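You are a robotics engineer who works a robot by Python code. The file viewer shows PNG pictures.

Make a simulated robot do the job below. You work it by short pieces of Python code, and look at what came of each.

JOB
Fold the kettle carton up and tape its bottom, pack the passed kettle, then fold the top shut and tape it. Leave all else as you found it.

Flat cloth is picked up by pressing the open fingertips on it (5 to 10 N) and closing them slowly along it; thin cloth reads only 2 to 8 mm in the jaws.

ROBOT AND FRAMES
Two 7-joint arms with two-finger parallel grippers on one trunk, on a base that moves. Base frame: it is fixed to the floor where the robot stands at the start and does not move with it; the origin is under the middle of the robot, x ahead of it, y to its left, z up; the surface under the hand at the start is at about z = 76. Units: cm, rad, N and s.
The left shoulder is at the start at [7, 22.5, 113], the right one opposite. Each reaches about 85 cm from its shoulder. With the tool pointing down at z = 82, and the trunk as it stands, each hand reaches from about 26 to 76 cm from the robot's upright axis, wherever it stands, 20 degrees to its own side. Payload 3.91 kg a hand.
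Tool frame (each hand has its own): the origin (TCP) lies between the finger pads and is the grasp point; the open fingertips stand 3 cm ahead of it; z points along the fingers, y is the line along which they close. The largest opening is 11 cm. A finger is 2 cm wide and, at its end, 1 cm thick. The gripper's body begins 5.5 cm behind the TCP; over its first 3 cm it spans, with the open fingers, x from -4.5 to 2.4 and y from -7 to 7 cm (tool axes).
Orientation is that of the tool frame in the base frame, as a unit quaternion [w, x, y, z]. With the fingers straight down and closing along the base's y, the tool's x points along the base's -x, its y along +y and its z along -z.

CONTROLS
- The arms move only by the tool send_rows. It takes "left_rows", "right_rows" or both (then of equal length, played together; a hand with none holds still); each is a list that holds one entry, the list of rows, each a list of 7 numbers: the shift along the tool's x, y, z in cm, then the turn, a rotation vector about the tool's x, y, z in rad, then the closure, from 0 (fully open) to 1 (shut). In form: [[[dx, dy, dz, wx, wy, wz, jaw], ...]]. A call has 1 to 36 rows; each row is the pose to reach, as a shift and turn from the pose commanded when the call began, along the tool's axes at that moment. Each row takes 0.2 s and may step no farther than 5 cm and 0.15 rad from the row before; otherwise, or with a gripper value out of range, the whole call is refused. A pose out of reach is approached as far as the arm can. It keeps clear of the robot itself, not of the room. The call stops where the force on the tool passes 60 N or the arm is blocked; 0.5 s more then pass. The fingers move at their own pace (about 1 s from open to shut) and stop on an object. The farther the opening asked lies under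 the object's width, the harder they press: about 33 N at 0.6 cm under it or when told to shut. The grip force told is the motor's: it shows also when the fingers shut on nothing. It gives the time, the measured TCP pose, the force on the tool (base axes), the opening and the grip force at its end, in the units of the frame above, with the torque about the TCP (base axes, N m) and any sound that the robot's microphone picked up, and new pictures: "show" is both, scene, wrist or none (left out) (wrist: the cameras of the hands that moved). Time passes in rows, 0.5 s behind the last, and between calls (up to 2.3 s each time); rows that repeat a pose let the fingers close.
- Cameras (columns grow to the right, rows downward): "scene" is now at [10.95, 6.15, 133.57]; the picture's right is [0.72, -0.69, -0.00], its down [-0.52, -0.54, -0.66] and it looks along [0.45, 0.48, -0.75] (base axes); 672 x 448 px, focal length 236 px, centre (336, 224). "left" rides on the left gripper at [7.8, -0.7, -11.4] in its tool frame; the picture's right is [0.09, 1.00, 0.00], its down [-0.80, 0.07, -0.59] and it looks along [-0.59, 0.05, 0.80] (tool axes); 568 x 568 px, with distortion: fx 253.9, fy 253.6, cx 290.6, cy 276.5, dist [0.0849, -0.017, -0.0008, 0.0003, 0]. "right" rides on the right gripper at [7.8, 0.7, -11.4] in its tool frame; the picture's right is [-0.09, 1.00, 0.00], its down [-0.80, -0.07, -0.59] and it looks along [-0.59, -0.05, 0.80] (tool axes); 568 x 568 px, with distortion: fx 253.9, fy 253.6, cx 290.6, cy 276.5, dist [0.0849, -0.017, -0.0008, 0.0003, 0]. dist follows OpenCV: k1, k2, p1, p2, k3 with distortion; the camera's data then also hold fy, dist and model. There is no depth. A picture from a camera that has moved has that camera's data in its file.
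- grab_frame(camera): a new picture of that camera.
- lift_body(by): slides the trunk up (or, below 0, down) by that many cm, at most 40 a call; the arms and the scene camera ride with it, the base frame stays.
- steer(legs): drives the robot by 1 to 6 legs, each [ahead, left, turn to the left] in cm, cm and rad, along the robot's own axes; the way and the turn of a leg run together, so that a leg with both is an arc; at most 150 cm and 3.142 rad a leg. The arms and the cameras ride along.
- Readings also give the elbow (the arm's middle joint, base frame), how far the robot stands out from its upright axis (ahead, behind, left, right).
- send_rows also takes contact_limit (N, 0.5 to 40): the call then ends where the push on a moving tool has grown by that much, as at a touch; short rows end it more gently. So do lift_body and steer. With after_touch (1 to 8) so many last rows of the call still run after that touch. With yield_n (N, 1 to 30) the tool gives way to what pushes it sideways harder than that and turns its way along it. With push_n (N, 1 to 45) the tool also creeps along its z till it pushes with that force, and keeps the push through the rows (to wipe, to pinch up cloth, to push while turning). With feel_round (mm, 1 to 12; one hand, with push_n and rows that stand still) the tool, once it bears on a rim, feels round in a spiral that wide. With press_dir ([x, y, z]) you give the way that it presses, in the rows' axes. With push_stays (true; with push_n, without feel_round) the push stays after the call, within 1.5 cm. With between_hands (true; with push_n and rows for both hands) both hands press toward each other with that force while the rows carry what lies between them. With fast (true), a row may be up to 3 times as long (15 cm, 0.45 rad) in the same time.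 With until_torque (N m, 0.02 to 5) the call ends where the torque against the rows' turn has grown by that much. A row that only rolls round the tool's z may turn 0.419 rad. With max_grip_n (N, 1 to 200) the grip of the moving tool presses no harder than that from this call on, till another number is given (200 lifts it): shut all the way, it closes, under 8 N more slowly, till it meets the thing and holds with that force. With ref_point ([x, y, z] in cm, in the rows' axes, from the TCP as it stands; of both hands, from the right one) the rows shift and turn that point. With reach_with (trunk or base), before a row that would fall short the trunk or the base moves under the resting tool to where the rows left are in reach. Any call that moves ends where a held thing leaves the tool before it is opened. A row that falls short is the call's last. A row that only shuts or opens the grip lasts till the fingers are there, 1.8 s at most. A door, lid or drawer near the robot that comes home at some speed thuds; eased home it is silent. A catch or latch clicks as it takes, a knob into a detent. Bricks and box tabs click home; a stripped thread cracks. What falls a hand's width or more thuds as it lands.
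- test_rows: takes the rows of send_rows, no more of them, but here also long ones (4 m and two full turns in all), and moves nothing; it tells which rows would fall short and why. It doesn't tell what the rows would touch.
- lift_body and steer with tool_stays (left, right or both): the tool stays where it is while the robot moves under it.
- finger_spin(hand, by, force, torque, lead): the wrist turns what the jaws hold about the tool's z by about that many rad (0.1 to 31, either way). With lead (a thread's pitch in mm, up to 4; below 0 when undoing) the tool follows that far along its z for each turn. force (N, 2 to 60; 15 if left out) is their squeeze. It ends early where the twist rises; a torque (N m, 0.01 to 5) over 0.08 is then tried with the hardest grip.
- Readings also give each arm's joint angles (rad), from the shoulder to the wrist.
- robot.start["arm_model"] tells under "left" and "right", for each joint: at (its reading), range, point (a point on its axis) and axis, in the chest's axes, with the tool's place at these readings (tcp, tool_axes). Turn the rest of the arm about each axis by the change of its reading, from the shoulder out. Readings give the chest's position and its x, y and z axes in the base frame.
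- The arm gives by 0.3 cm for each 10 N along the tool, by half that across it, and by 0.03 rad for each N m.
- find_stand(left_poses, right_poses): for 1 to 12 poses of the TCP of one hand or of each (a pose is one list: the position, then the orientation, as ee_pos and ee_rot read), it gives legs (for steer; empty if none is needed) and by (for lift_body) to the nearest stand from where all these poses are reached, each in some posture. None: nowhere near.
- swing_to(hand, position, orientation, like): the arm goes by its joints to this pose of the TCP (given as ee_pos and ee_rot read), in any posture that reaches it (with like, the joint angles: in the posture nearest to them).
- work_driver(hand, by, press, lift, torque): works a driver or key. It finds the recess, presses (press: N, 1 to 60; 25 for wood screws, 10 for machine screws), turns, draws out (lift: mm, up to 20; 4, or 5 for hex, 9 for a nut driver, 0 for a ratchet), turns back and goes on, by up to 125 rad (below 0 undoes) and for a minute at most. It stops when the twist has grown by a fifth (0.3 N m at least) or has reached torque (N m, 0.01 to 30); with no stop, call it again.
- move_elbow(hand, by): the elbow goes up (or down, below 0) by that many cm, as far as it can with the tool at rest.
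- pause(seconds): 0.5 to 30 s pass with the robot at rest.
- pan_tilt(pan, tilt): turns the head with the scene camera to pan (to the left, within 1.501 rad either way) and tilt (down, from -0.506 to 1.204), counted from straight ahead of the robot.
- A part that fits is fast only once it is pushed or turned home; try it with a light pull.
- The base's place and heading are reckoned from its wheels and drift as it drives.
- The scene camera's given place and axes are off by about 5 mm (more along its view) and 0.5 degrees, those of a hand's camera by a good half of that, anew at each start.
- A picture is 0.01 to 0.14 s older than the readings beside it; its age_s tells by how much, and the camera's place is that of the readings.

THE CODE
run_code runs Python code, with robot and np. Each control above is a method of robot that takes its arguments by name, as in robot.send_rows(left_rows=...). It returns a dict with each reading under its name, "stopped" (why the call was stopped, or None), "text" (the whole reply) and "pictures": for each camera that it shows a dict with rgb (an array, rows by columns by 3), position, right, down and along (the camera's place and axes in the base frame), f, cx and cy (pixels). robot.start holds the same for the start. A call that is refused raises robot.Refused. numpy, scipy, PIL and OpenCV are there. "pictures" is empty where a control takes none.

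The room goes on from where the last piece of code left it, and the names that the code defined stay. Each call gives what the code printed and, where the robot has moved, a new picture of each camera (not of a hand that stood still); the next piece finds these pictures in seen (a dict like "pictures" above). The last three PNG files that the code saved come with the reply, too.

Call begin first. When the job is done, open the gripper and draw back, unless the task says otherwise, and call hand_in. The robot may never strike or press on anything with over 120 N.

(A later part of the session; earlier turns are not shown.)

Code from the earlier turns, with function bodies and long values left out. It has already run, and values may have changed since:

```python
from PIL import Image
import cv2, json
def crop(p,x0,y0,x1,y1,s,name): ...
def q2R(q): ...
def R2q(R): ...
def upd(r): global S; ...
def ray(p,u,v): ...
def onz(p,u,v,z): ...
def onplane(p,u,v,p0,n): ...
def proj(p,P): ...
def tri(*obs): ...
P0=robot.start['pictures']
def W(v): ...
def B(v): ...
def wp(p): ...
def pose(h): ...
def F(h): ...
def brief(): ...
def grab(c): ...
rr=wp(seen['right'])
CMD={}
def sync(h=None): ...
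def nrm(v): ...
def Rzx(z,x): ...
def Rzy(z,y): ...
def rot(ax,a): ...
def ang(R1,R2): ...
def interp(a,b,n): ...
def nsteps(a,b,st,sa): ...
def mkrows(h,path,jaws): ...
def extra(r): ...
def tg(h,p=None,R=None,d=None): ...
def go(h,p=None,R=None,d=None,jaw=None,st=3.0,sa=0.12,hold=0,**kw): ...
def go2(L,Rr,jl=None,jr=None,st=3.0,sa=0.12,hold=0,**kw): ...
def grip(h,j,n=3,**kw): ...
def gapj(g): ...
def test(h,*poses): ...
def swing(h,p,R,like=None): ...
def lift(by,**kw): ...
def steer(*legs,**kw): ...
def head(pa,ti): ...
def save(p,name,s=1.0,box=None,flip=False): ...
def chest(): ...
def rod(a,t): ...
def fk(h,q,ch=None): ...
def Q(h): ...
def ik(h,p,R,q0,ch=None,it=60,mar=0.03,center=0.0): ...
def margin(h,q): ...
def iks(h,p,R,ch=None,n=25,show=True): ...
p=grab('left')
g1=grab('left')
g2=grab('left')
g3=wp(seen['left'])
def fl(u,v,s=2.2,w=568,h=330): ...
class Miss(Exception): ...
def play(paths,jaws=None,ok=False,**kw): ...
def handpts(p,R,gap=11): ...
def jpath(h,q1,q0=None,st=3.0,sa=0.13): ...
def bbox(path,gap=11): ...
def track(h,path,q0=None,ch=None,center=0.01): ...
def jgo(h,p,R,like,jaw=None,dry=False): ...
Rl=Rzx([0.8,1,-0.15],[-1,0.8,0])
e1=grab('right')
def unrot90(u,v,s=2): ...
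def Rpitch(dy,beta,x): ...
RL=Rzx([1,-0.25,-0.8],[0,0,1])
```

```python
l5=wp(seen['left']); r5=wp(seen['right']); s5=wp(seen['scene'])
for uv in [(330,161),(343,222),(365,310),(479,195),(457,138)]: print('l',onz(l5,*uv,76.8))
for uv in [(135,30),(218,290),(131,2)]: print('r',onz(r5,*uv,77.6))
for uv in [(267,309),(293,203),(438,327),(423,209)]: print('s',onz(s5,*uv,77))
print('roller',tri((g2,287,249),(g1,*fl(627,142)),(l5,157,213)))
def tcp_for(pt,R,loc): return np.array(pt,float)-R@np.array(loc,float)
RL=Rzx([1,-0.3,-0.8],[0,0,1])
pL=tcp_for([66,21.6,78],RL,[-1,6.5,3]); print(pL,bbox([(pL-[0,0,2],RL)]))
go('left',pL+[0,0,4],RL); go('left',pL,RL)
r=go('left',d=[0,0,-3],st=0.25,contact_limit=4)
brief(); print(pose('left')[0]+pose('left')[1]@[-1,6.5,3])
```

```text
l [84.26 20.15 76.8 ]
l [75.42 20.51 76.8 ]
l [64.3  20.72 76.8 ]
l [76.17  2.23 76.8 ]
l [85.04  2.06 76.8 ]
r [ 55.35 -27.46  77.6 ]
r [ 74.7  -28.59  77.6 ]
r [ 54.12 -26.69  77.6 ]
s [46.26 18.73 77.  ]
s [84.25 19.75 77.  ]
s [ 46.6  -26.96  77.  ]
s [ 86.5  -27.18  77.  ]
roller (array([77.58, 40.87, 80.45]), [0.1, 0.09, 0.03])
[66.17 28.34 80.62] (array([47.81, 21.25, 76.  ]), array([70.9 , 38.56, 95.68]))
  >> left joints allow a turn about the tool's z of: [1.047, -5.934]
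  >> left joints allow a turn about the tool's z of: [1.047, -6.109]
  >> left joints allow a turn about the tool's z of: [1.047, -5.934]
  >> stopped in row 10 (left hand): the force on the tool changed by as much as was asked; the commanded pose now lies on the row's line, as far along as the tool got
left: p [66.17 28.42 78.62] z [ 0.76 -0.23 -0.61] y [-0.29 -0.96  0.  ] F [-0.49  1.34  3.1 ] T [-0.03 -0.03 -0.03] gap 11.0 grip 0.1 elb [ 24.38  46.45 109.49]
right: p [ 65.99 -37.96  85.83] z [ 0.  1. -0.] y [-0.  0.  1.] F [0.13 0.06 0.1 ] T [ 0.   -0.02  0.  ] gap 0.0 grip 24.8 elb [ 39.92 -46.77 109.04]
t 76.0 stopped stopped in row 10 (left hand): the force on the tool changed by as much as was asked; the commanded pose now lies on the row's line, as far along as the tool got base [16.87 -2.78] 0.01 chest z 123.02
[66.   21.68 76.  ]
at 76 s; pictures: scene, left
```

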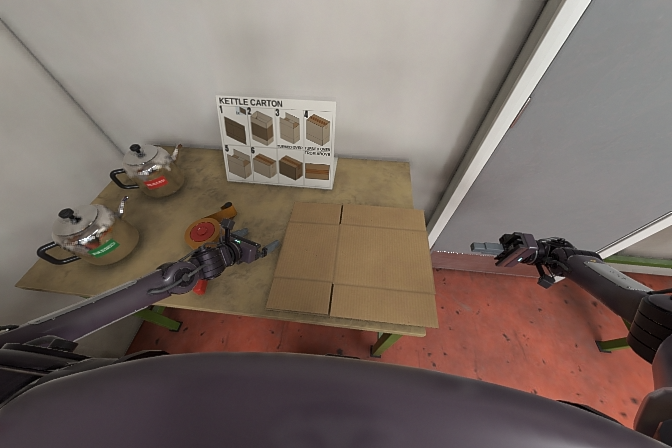

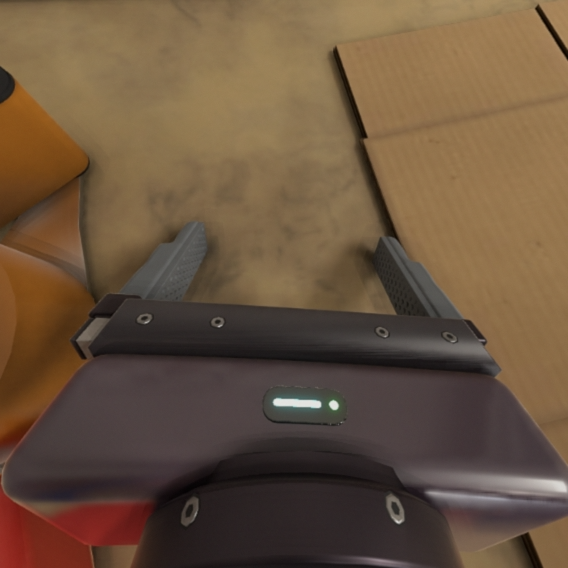

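```python
RP=Rpitch(1,0.0,[-1,0,0])
go('right',[66,-33,77.1],RP,st=2)
p=grab('right'); Image.fromarray(p['rgb']).rotate(90).resize((1136,1136),Image.BICUBIC).save('a.png')
r=go('right',d=[0,5.5,0],st=0.2,contact_limit=6)
brief()
```

```text
>> right hand out of reach, approached as far as the arm can: row 5 (row 5: the arm is stretched; short by 1.8 cm and 0.0 rad)
  >> right joints allow a turn about the tool's z of: [0.175, -4.887]
  !! off target right [ 0.05 -1.76  2.88] 0.002044358111726399
left: p [66.15 28.42 78.62] z [ 0.76 -0.23 -0.61] y [-0.29 -0.96  0.  ] F [-2.74 -1.16  3.2 ] T [ 0.09 -0.06  0.09] gap 10.99 grip 0.0 elb [ 24.38  46.45 109.49]
right: p [ 66.05 -34.76  79.98] z [ 0.  1. -0.] y [-0.  0.  1.] F [1.24 0.2  0.2 ] T [ 0.03 -0.01 -0.03] gap 0.0 grip 24.8 elb [ 42.87 -38.82 103.84]
t 77.5 stopped None base [16.87 -2.78] 0.01 chest z 123.11
[-0.07  1.14 -0.65  1.78  0.01 -0.23 -2.11] [ 0.77  0.54 -1.57  0.16 -0.01  1.94  2.33]
Traceback (most recent call last):
  File "code21", line 3, in <module>
    go('right',[66,-33,77.1],RP,st=2)
    ~~^^^^^^^^^^^^^^^^^^^^^^^^^^^^^^^
  File "code6", line 46, in go
    return play({h:path},{h:jaw},**kw)
  File "code15", line 7, in play
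    brief(); print(Q('left'),Q('right')); raise Miss(str(r['stopped']))
                                          ^^^^^^^^^^^^^^^^^^^^^^^^^^^^^
Miss: None
at 77 s; pictures: scene, right
```

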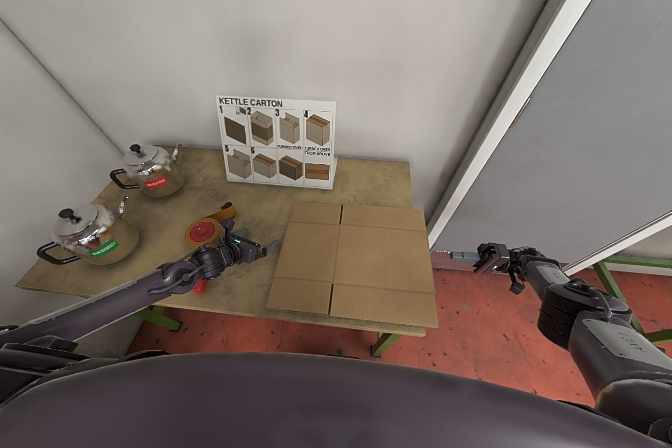

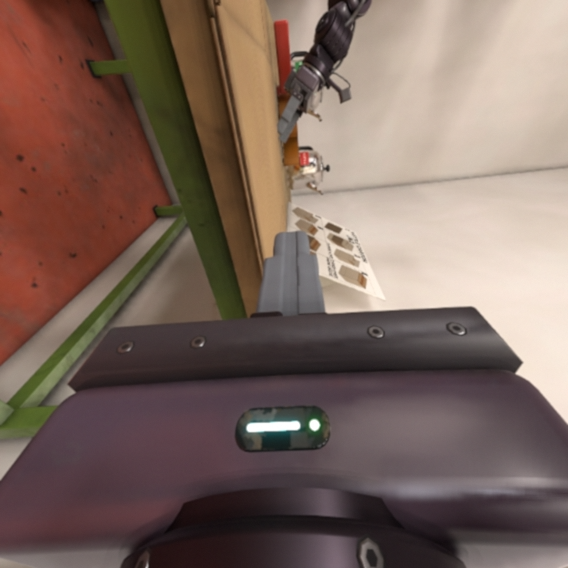

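```python
go('left',d=[0,0,2])
lift(-10,tool_stays='both'); print(Q('left'),Q('right'))
go('left',[66.17,28.4,79.4],RL)
r=go('left',d=[0,0,-1.5],st=0.15,contact_limit=3)
go('right',[66,-33,77.1],RP,st=2)
p=grab('right'); Image.fromarray(p['rgb']).rotate(90).resize((1136,1136),Image.BICUBIC).save('a.png')
brief();print(Q('left'),Q('right'))
```

```text
>> left joints allow a turn about the tool's z of: [1.047, -6.109]
[-0.13  1.51 -0.48  2.09 -0.09 -0.31 -1.77] [ 0.91  1.05 -1.57  1.   -0.07  1.61  2.41]
  >> left joints allow a turn about the tool's z of: [1.222, -5.76]
  >> left joints allow a turn about the tool's z of: [1.047, -5.76]
  >> stopped in row 7 (left hand): the force on the tool changed by as much as was asked; the commanded pose now lies on the row's line, as far along as the tool got
  >> right joints allow a turn about the tool's z of: [1.047, -5.585]
left: p [66.05 28.42 78.59] z [ 0.76 -0.23 -0.61] y [-0.29 -0.96  0.  ] F [ 0.73 -0.04 -0.5 ] T [-0.01  0.    0.  ] gap 11.0 grip 0.1 elb [ 24.91  49.3  107.9 ]
right: p [ 66.04 -33.04  77.38] z [ 0.  1. -0.] y [-0.  0.  1.] F [-0.41  0.04  0.3 ] T [ 0.02  0.05 -0.02] gap 0.0 grip 24.9 elb [ 38.63 -48.53 101.  ]
t 84.3 stopped None base [16.87 -2.78] 0.01 chest z 113.1
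[-0.12  1.43 -0.5   2.05 -0.08 -0.31 -1.84] [ 0.86  0.96 -1.57  0.92 -0.06  1.61  2.38]
at 84 s; pictures: scene, right, a.png
```

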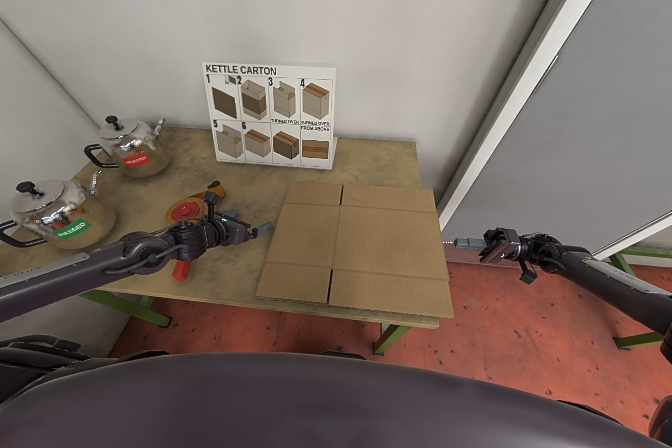

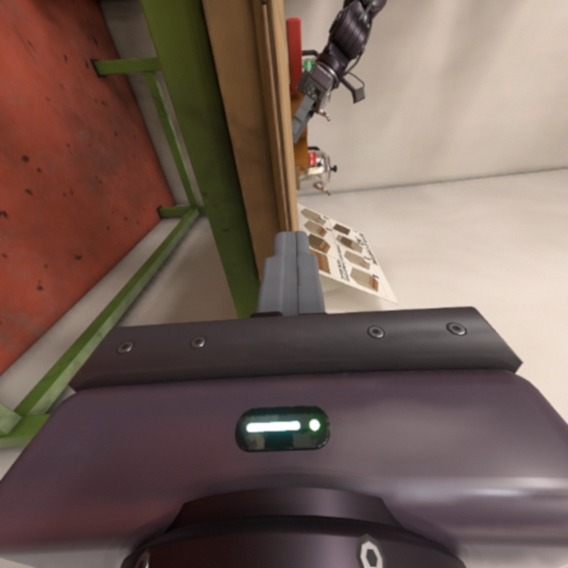

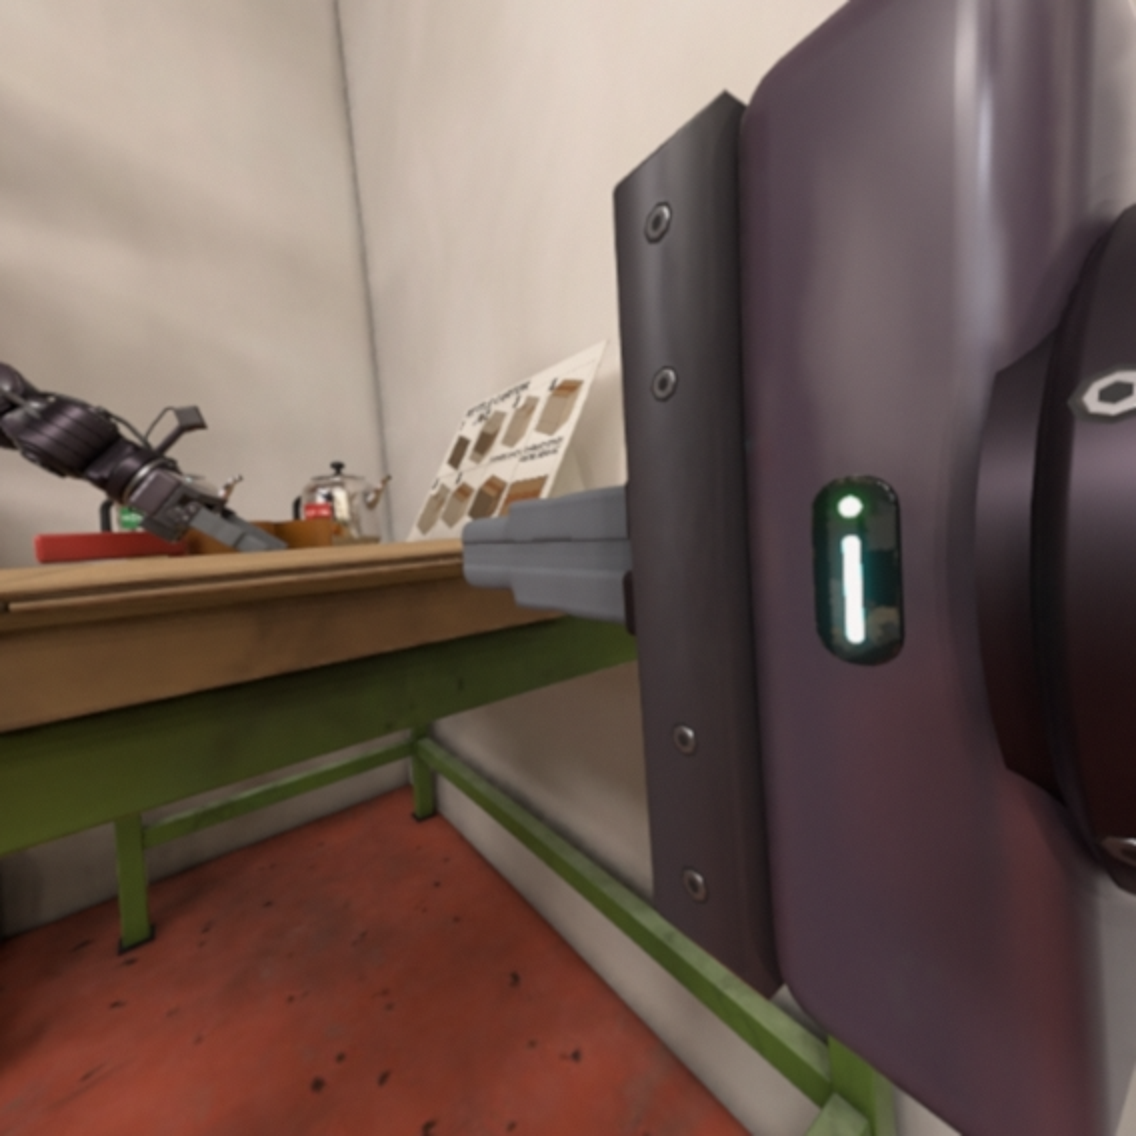

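```python
sync()
go('left',d=[0,0,-0.1],hold=1)
go('right',[66,-31,77.0],RP,st=1)
r=go('right',d=[0,4.5,0],st=0.15,contact_limit=6)
brief()
```

```text
>> left joints allow a turn about the tool's z of: [1.047, -5.76]
  >> right joints allow a turn about the tool's z of: [1.222, -5.585]
  >> right joints allow a turn about the tool's z of: [1.571, -5.76]
  >> stopped in row 21 (right hand): the force on the tool changed by as much as was asked; the commanded pose now lies on the row's line, as far along as the tool got
left: p [66.01 28.46 78.57] z [ 0.76 -0.23 -0.61] y [-0.29 -0.96  0.  ] F [-0.27  0.73  0.7 ] T [ 0.03 -0.02  0.01] gap 10.99 grip 0.1 elb [ 24.62  49.31 108.11]
right: p [ 65.97 -28.47  76.92] z [-0.01  1.    0.  ] y [ 0. -0.  1.] F [-0.53 -1.51 -0.7 ] T [-0.02  0.03  0.03] gap 0.0 grip 25.0 elb [ 38.85 -48.64 100.45]
t 90.5 stopped stopped in row 21 (right hand): the force on the tool changed by as much as was asked; the commanded pose now lies on the row's line, as far along as the tool got base [16.87 -2.78] 0.01 chest z 113.1
at 90 s; pictures: scene, right
```

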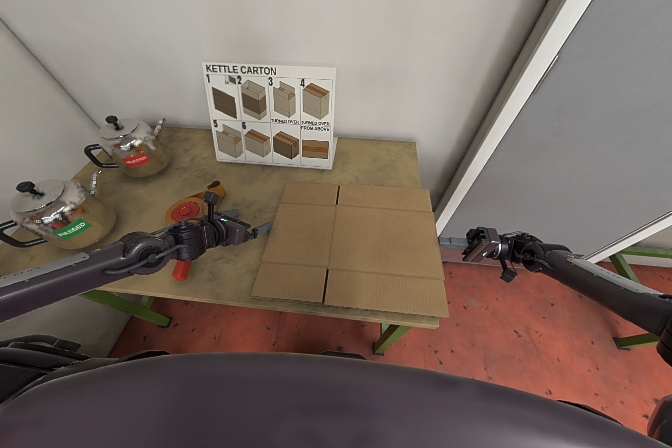

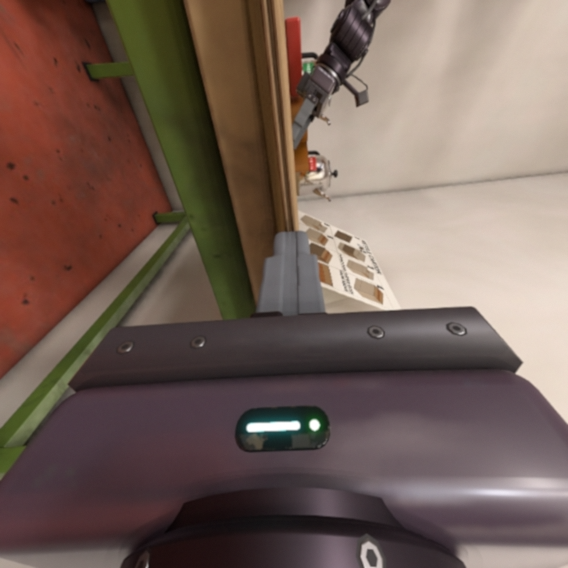

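```python
A=np.array([66,21.7,76.4])
def rp(d,g):  # right tip at distance d, elevation g from A
    R=Rpitch(1,g,[-1,0,0]); tip=A+d*np.array([0,-np.cos(g),np.sin(g)]); return (tip-3*R[:,2],R)
def dg():
    p,R=pose('right'); t=p+3*R[:,2]-A; return np.hypot(t[1],t[2]),np.arctan2(t[2],-t[1])
d0,g0=dg(); print(d0,g0)
sync('right')
r=play({'right':[CMD['right']]*5},push_n=8); brief(); d0,g0=dg(); print(d0,g0)
path=[rp(d0,g0+(0.13-g0)*i/16) for i in range(1,17)]
r=play({'right':path},push_n=8); brief(); print(dg())
```

```text
47.17670425812799 0.011334580113423342
  >> right joints allow a turn about the tool's z of: [1.571, -5.76]
left: p [66.17 28.58 78.75] z [ 0.76 -0.23 -0.61] y [-0.29 -0.96 -0.  ] F [-0.04  5.63 -0.4 ] T [ 0.07 -0.01  0.  ] gap 10.91 grip 0.1 elb [ 24.89  49.39 107.89]
right: p [ 66.   -28.15  76.9 ] z [-0.  1.  0.] y [ 0. -0.  1.] F [-0.19 -6.29  0.6 ] T [-0.02 -0.02  0.05] gap 0.0 grip 25.4 elb [ 38.68 -48.34 100.78]
t 91.7 stopped None base [16.87 -2.78] 0.01 chest z 113.1
46.847951307407946 0.01088222456601824
  >> right joints allow a turn about the tool's z of: [1.571, -6.283]
left: p [66.28 28.8  78.75] z [ 0.76 -0.22 -0.61] y [-0.29 -0.96 -0.01] F [-0.02  9.01  2.2 ] T [ 0.05 -0.03  0.01] gap 10.88 grip 0.1 elb [ 24.89  49.39 107.89]
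right: p [ 65.89 -27.51  82.91] z [ 0.01  0.99 -0.14] y [0.   0.14 0.99] F [-0.39 -8.98 -0.5 ] T [-0.05 -0.02  0.14] gap 0.0 grip 25.1 elb [ 37.07 -51.73 106.83]
t 95.2 stopped None base [16.87 -2.78] 0.01 chest z 113.1
(np.float64(46.64293083215446), np.float64(0.13113283912044227))
at 95 s; pictures: scene, right, left
```

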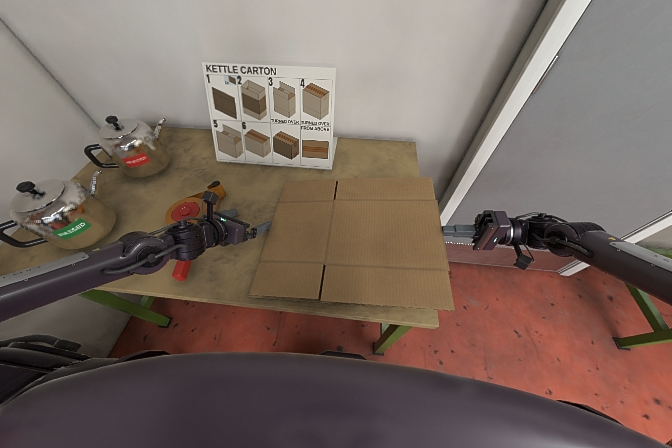

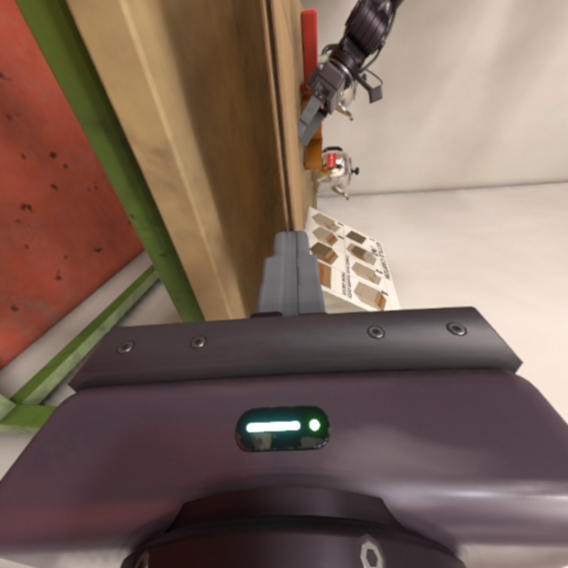

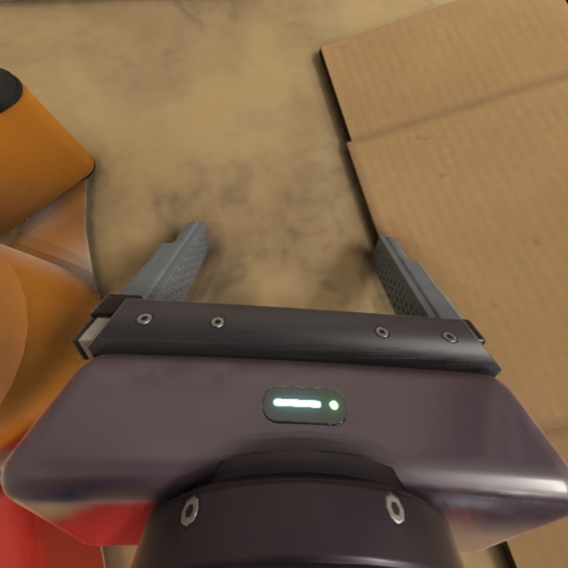

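```python
_extra=extra
def extra(r):
    known=('t:','left_','right_','trunk travel','robot x','stands out','chest ','head pan','left joints allow','right joints allow')
    for ln in r['text'].split('\n'):
        if ln.strip() and not ln.startswith(known): print('  >>',ln)
go('left',d=[0,0,-0.15],hold=1)
sync('right'); d0,g0=dg()
path=[rp(d0,g0+(0.2-g0)*i/10) for i in range(1,11)]
r=play({'right':path},push_n=9); print(dg(),F('right'),F('left'))
for i in range(8):
    go('right',d=CMD['right'][1][:,2]*0.15,hold=2)
    f=F('right'); print(i,np.array(dg()),f,F('left'),pose('left')[0])
    if np.linalg.norm(f)>26 or np.linalg.norm(f)<6: break
```

```text
(np.float64(46.706993255933085), np.float64(0.2007286983968779)) [-0.26 -8.91  1.3 ] [-1.26  8.5   3.5 ]
0 [46.69  0.2 ] [  0.2  -11.83   1.3 ] [-0.69  8.61  2.7 ] [66.28 28.79 78.74]
1 [46.66  0.2 ] [ -0.24 -13.37   2.  ] [0.04 8.89 3.  ] [66.28 28.79 78.74]
2 [46.61  0.2 ] [ -0.6  -14.41   1.7 ] [-0.06  8.6   3.4 ] [66.28 28.79 78.74]
3 [46.38  0.2 ] [ -1.85 -13.76   1.8 ] [-0.02  9.33  2.9 ] [66.28 28.79 78.74]
4 [46.2  0.2] [ -0.89 -12.83   1.5 ] [-0.31  8.8   3.3 ] [66.28 28.79 78.74]
5 [45.98  0.2 ] [  0.26 -11.96   1.9 ] [0.3  9.33 2.9 ] [66.28 28.8  78.74]
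6 [45.74  0.2 ] [ -0.13 -10.34   0.6 ] [-0.46  9.27  3.1 ] [66.28 28.82 78.73]
7 [45.74  0.2 ] [ -0.91 -10.17   0.8 ] [0.3  9.01 2.7 ] [66.28 28.82 78.73]
at 104 s; pictures: scene, right
```

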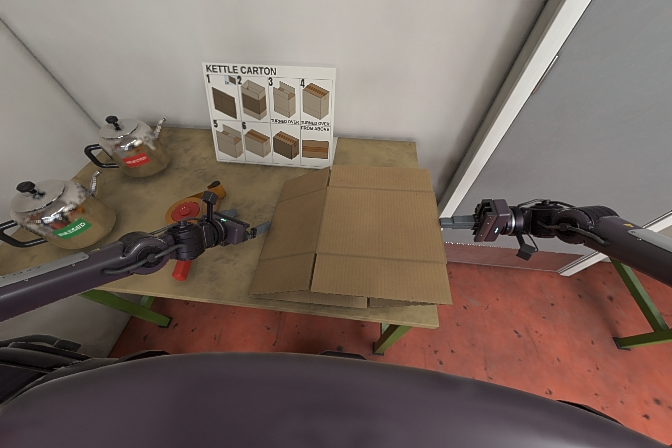

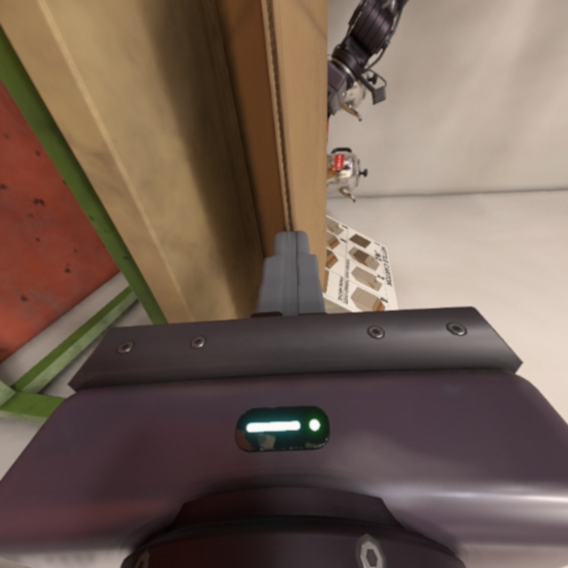

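```python
A=np.array([66,22.0,76.4]); a_,b_=29.3,17.9
def arc(th,lift_=0.012):
    t=np.radians(th); return rp(np.sqrt(a_**2+b_**2+2*a_*b_*np.cos(t)),np.arctan2(b_*np.sin(t),a_+b_*np.cos(t))+lift_)
print(dg(),arc(26)[0],pose('right')[0],arc(30)[0])
for t0,t1 in ((28,40),(40,52),(52,65)):
    r=play({'right':[arc(t) for t in np.linspace(t0,t1,7)[1:]]+[arc(t1)]*2}); print(t1,np.array(dg()),F('right'),F('left'))
```

```text
(np.float64(46.035496132652796), np.float64(0.19883398462040602)) [ 66.   -26.24  85.34] [ 66.   -26.07  86.08] [ 66.   -25.63  86.51]
40 [44.3   0.28] [-0.26 -6.48  0.  ] [-0.6   8.58  3.3 ]
52 [42.54  0.35] [-0.21 -5.75  1.3 ] [-0.57  8.04  3.1 ]
65 [40.    0.43] [ 0.21 -3.04  0.8 ] [0.18 7.78 3.  ]
at 109 s; pictures: scene, right
```

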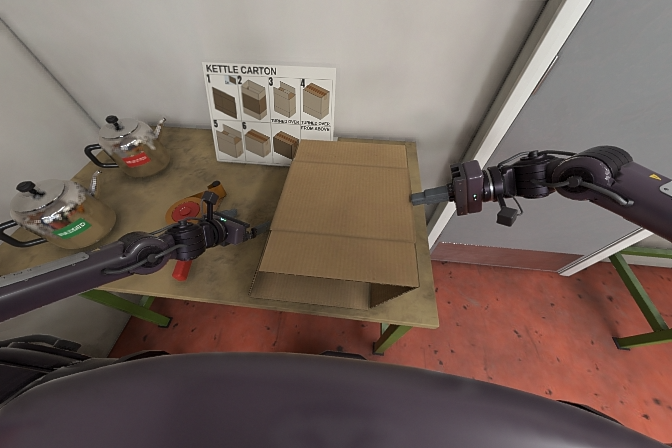

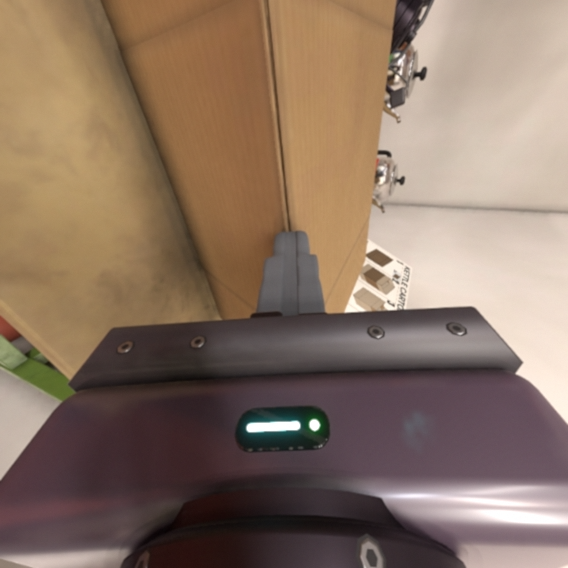

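```python
for t0,t1 in ((65,78),(78,90),(90,100)):
    r=play({'right':[arc(t) for t in np.linspace(t0,t1,7)[1:]]+[arc(t1)]*2}); print(t1,np.array(dg()),F('right'),F('left'))
print(Q('right'))
```

```text
78 [37.13  0.51] [ 0.22 -4.21  0.3 ] [-0.17  7.37  3.5 ]
90 [34.1   0.57] [-0.64 -2.43  0.3 ] [0.83 6.91 2.7 ]
100 [31.32  0.61] [ 0.37 -2.57  0.8 ] [-1.39  4.2   3.2 ]
[ 1.51  0.94 -1.57  1.85 -0.7   0.49  2.7 ]
at 114 s; pictures: scene, right
```

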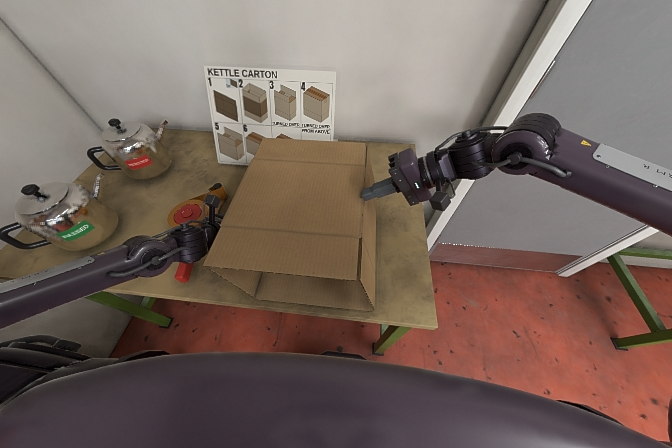

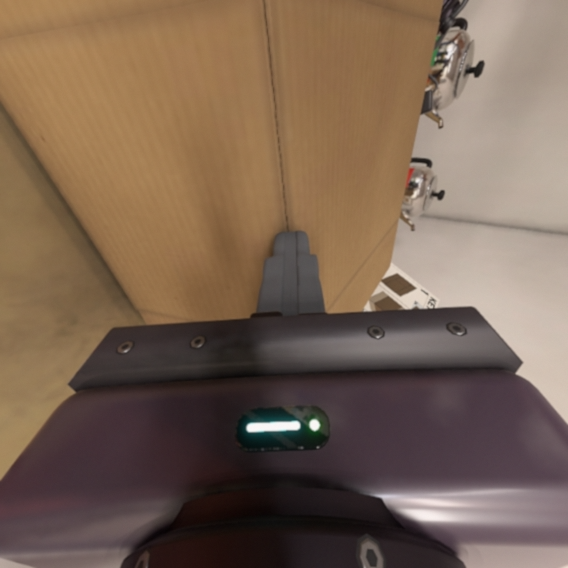

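```python
r=play({'right':[arc(t) for t in np.linspace(100,60,16)[1:]]+[arc(60)]*3}); print(np.array(dg()),F('right'),F('left'))
s=grab('scene'); save(s,'a.png',3.5,(180,110,450,330))
```

```text
[40.96  0.4 ] [ 0.64  0.31 -0.3 ] [-0.1   1.84  3.4 ]
at 118 s; pictures: scene, right, a.png
```

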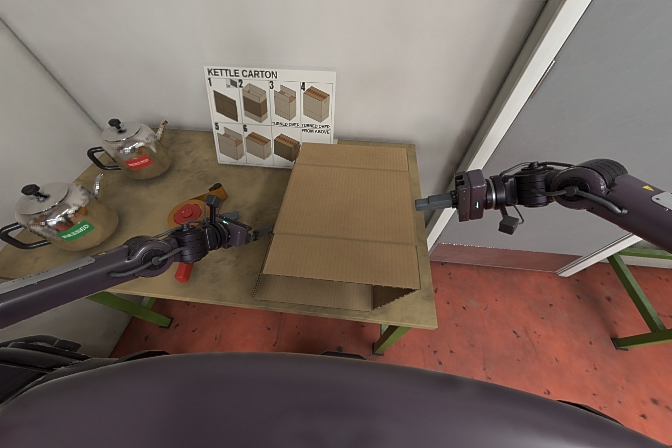

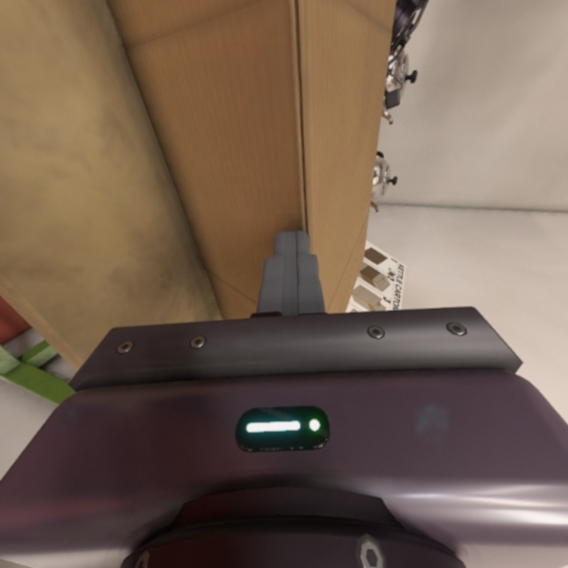

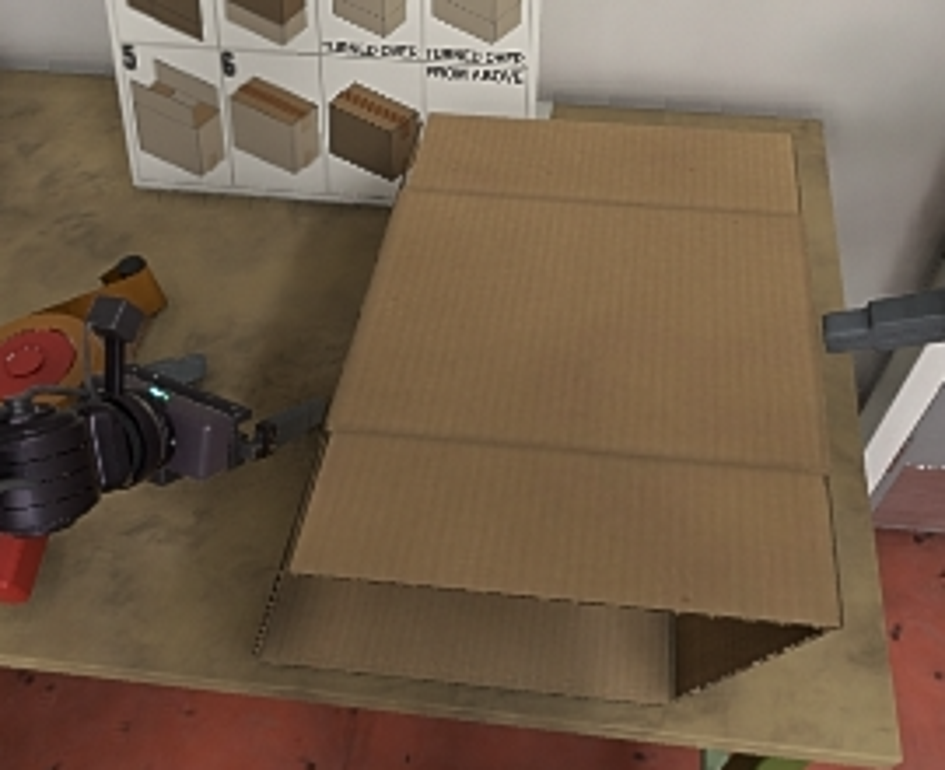

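```python
r=play({'right':[arc(t) for t in np.linspace(60,45,8)[1:]]+[arc(45)]*3}); print(np.array(dg()),F('right'),F('left'))
s=grab('scene'); save(s,'a.png',3.5,(180,110,450,330))
def up(u,v,box,s): return (box[0]+(u+0.5)/s-0.5, box[1]+(v+0.5)/s-0.5)
```

```text
[43.3   0.31] [ 0.67  0.4  -1.1 ] [-1.36  1.86  3.4 ]
at 120 s; pictures: scene, right, a.png
```

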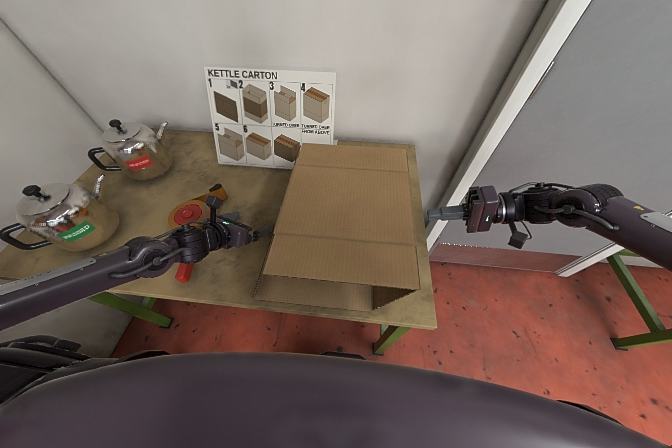

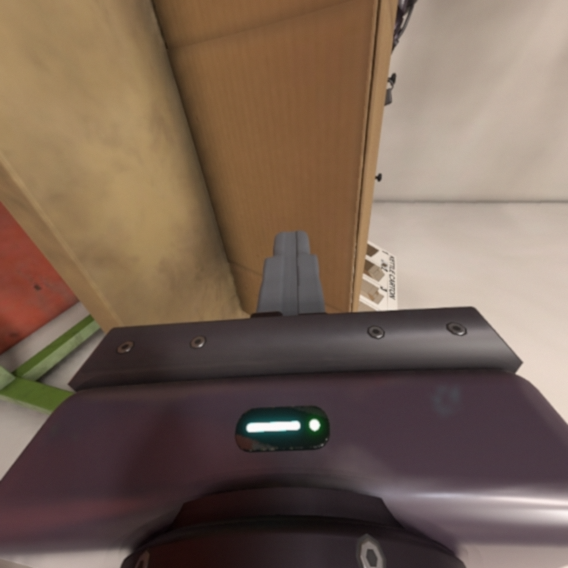

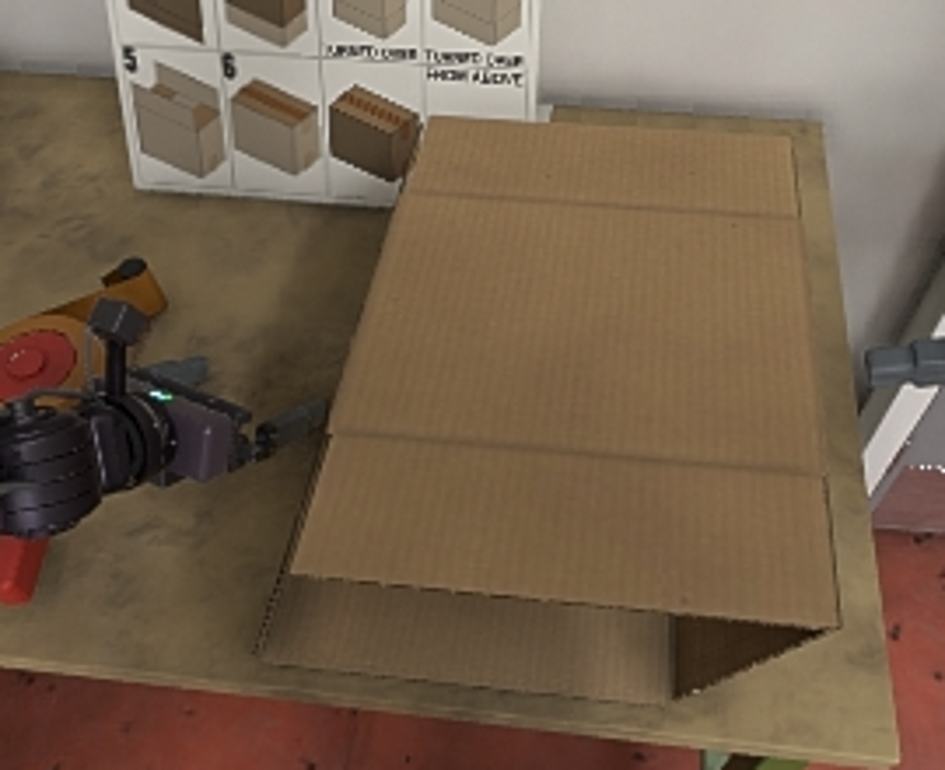

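```python
sync()
go('right',[64,-36,100],Rpitch(1,0.4,[-1,0,0]))
go('left',d=[0,0.5,5],st=1.5)
go('left',[68,36,96],Rzx([1,0,-1.2],[0,0,1]))
go('left',[74,41,90],Rzx([0.35,0,-1],[1,0,0]))
n1=grab('left'); save(n1,'a.png',2.2,(0,0,568,330))
go('left',[70,41,90],Rzx([0.0,0,-1],[1,0,0]))
n2=grab('left'); save(n2,'b.png',2.2,(0,0,568,330))
brief(); print(Q('left'))
```

```text
left: p [70.22 40.97 89.69] z [-0. -0. -1.] y [-0. -1.  0.] F [-0.22 -0.03 -0.1 ] T [-0.   -0.01 -0.01] gap 11.0 grip 0.1 elb [ 42.22  39.17 128.07]
right: p [ 64.15 -36.02 100.06] z [-0.    0.92 -0.39] y [-0.    0.39  0.92] F [-0.64 -0.31 -0.3 ] T [0.01 0.01 0.01] gap 0.0 grip 25.1 elb [ 32.98 -54.02 115.95]
t 128.3 stopped None base [16.87 -2.78] 0.01 chest z 114.35
[-0.85  2.43  0.3   1.41 -0.9   0.63 -1.01]
at 128 s; pictures: scene, right, left, a.png, b.png
```

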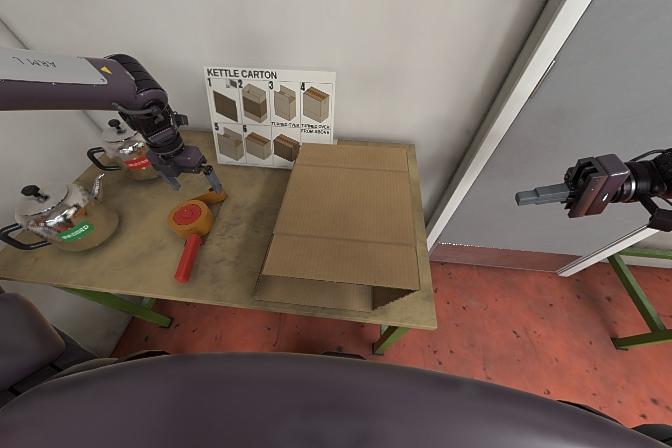

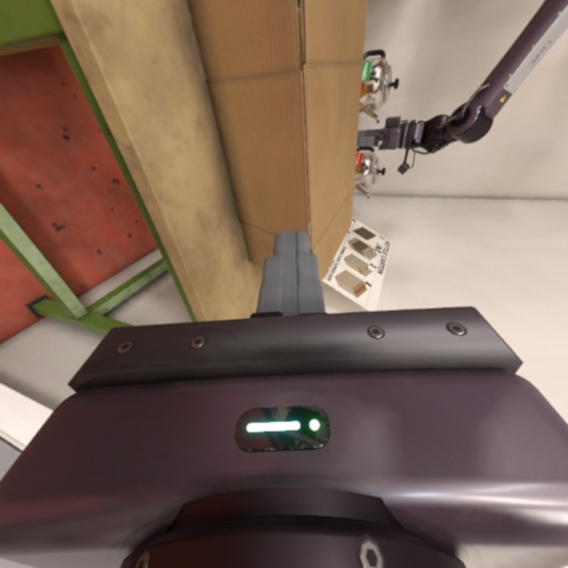

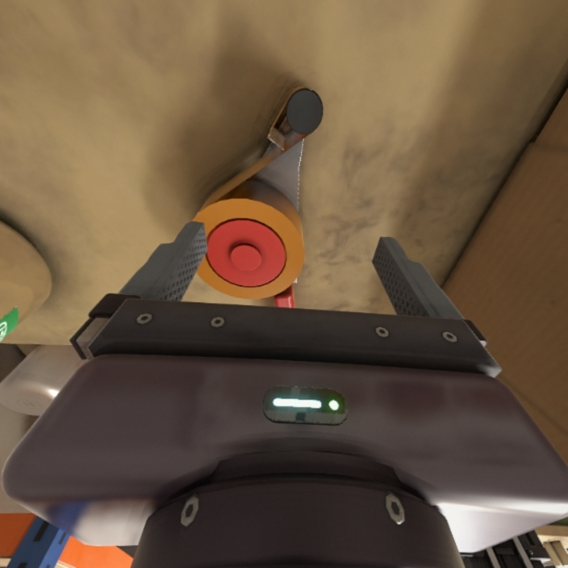

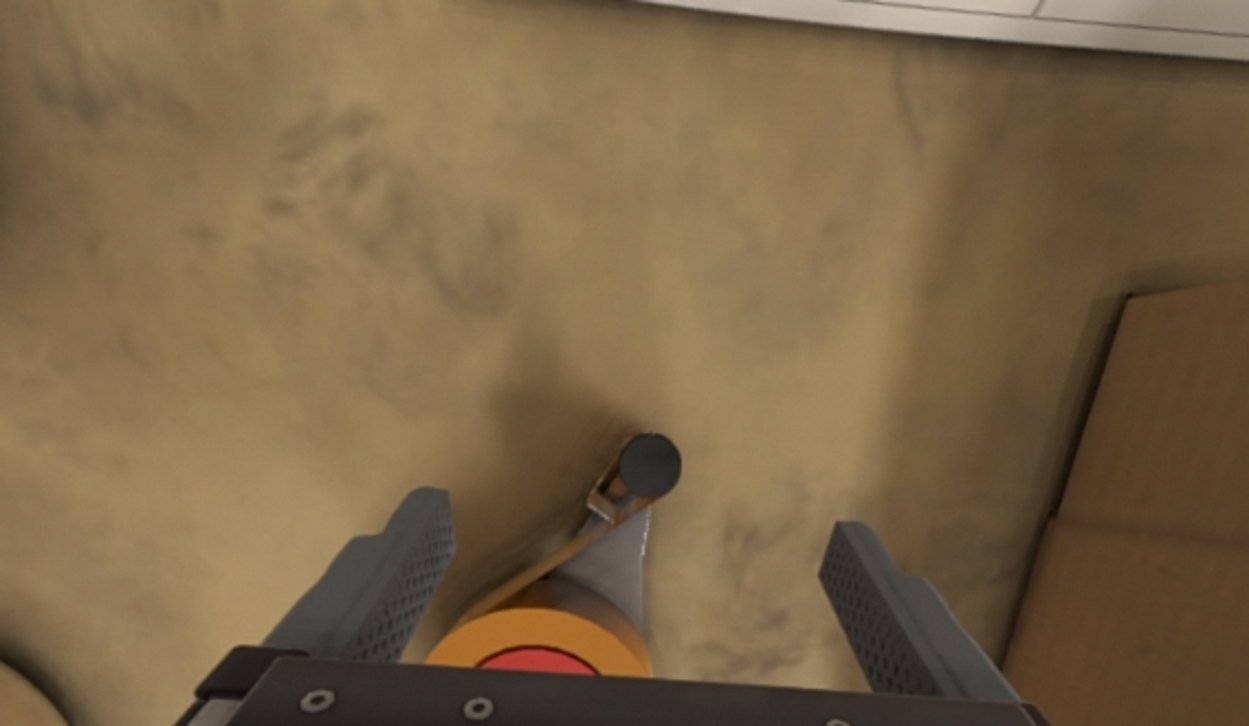

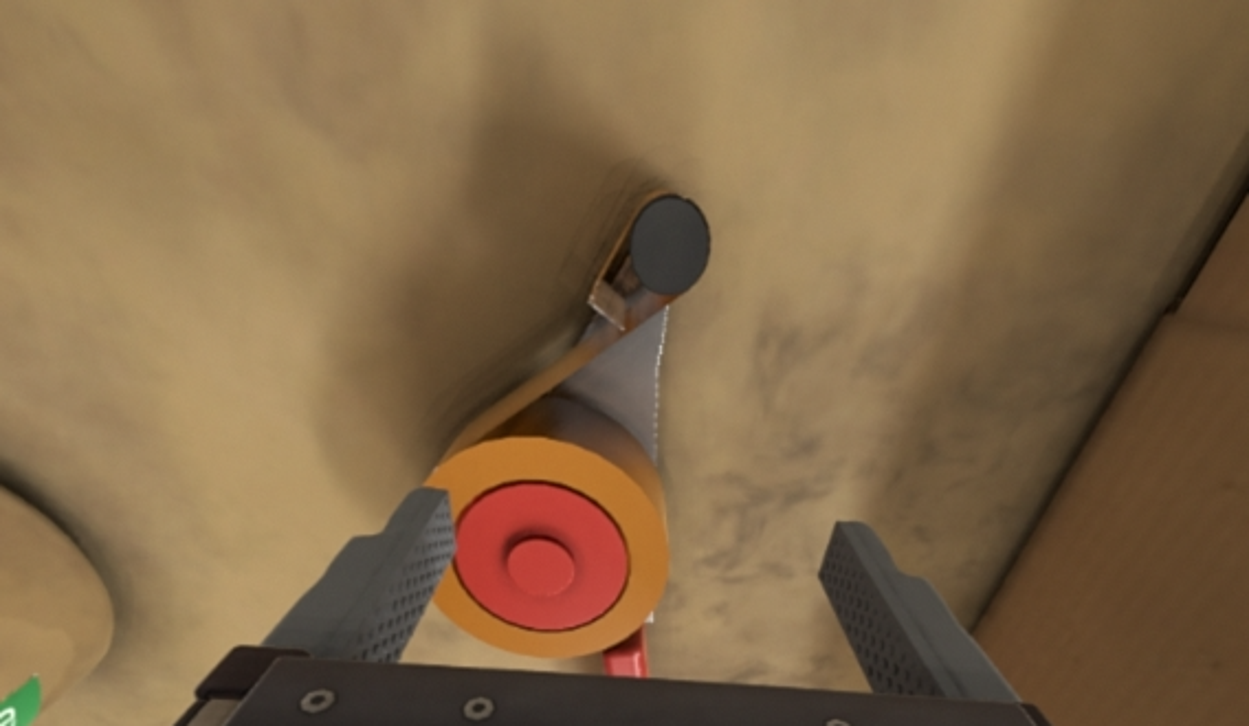

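```python
from PIL import ImageDraw
def ortho(p,o,e1,e2,r1,r2,s,name=None,grid=1.0,lab=2):
    # picture right = e1 over r1, picture down = e2 over r2
    a=np.arange(r1[0],r1[1],1/s); b=np.arange(r2[0],r2[1],1/s); aa,bb=np.meshgrid(a,b)
    P=np.array(o,float)+aa[...,None]*np.array(e1,float)+bb[...,None]*np.array(e2,float)
    uv=proj(p,P.reshape(-1,3)).reshape(len(b),len(a),2).astype(np.float32)
    im=Image.fromarray(cv2.remap(p['rgb'],uv[...,0],uv[...,1],cv2.INTER_CUBIC)); d=ImageDraw.Draw(im,'RGBA')
    if grid:
        for g in np.arange(np.ceil(r1[0]/grid)*grid,r1[1],grid):
            d.line([((g-r1[0])*s,0),((g-r1[0])*s,im.height)],fill=(0,255,255,60))
            if round(g/grid)%lab==0: d.text(((g-r1[0])*s+2,2),'%g'%g,fill=(255,255,255,255))
        for g in np.arange(np.ceil(r2[0]/grid)*grid,r2[1],grid):
            d.line([(0,(g-r2[0])*s),(im.width,(g-r2[0])*s)],fill=(0,255,255,60))
            if round(g/grid)%lab==0: d.text((2,(g-r2[0])*s+2),'%g'%g,fill=(255,255,255,255))
    if name: im.save(name)
    return im
def top(p,z,xr,yr,s,name=None,**k): return ortho(p,[0,0,z],[0,-1,0],[-1,0,0],(-yr[1],-yr[0]),(-xr[1],-xr[0]),s,name,**k)
def hcat(ims,name):
    im=Image.new('RGB',(sum(i.width for i in ims),max(i.height for i in ims)));x=0
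    for i in ims: im.paste(i,(x,0));x+=i.width
    im.save(name)
print('roller',tri((n1,650/2.2-.5,465/2.2-.5),(n2,670/2.2-.5,245/2.2-.5),(l5,157,213)))
print('hub',tri((n2,541/2.2-.5,566/2.2-.5),(g2,336,153),(g1,*fl(526,328))))
hcat([top(n2,81.4,(58,80),(38,52),40),top(g1,81.4,(58,80),(38,52),40)],'a.png')
hcat([top(g3,79.8,(45,66),(36,48),30),top(rr,79.8,(45,66),(36,48),30),top(wp(P0['left']),79.8,(45,66),(36,48),30)],'b.png')
```

```text
roller (array([76.88, 40.64, 81.4 ]), [0.08, 0.12, 0.14])
hub (array([65.72, 44.78, 81.76]), [0.11, 0.09, 0.08])
at 128 s; pictures: a.png, b.png
```

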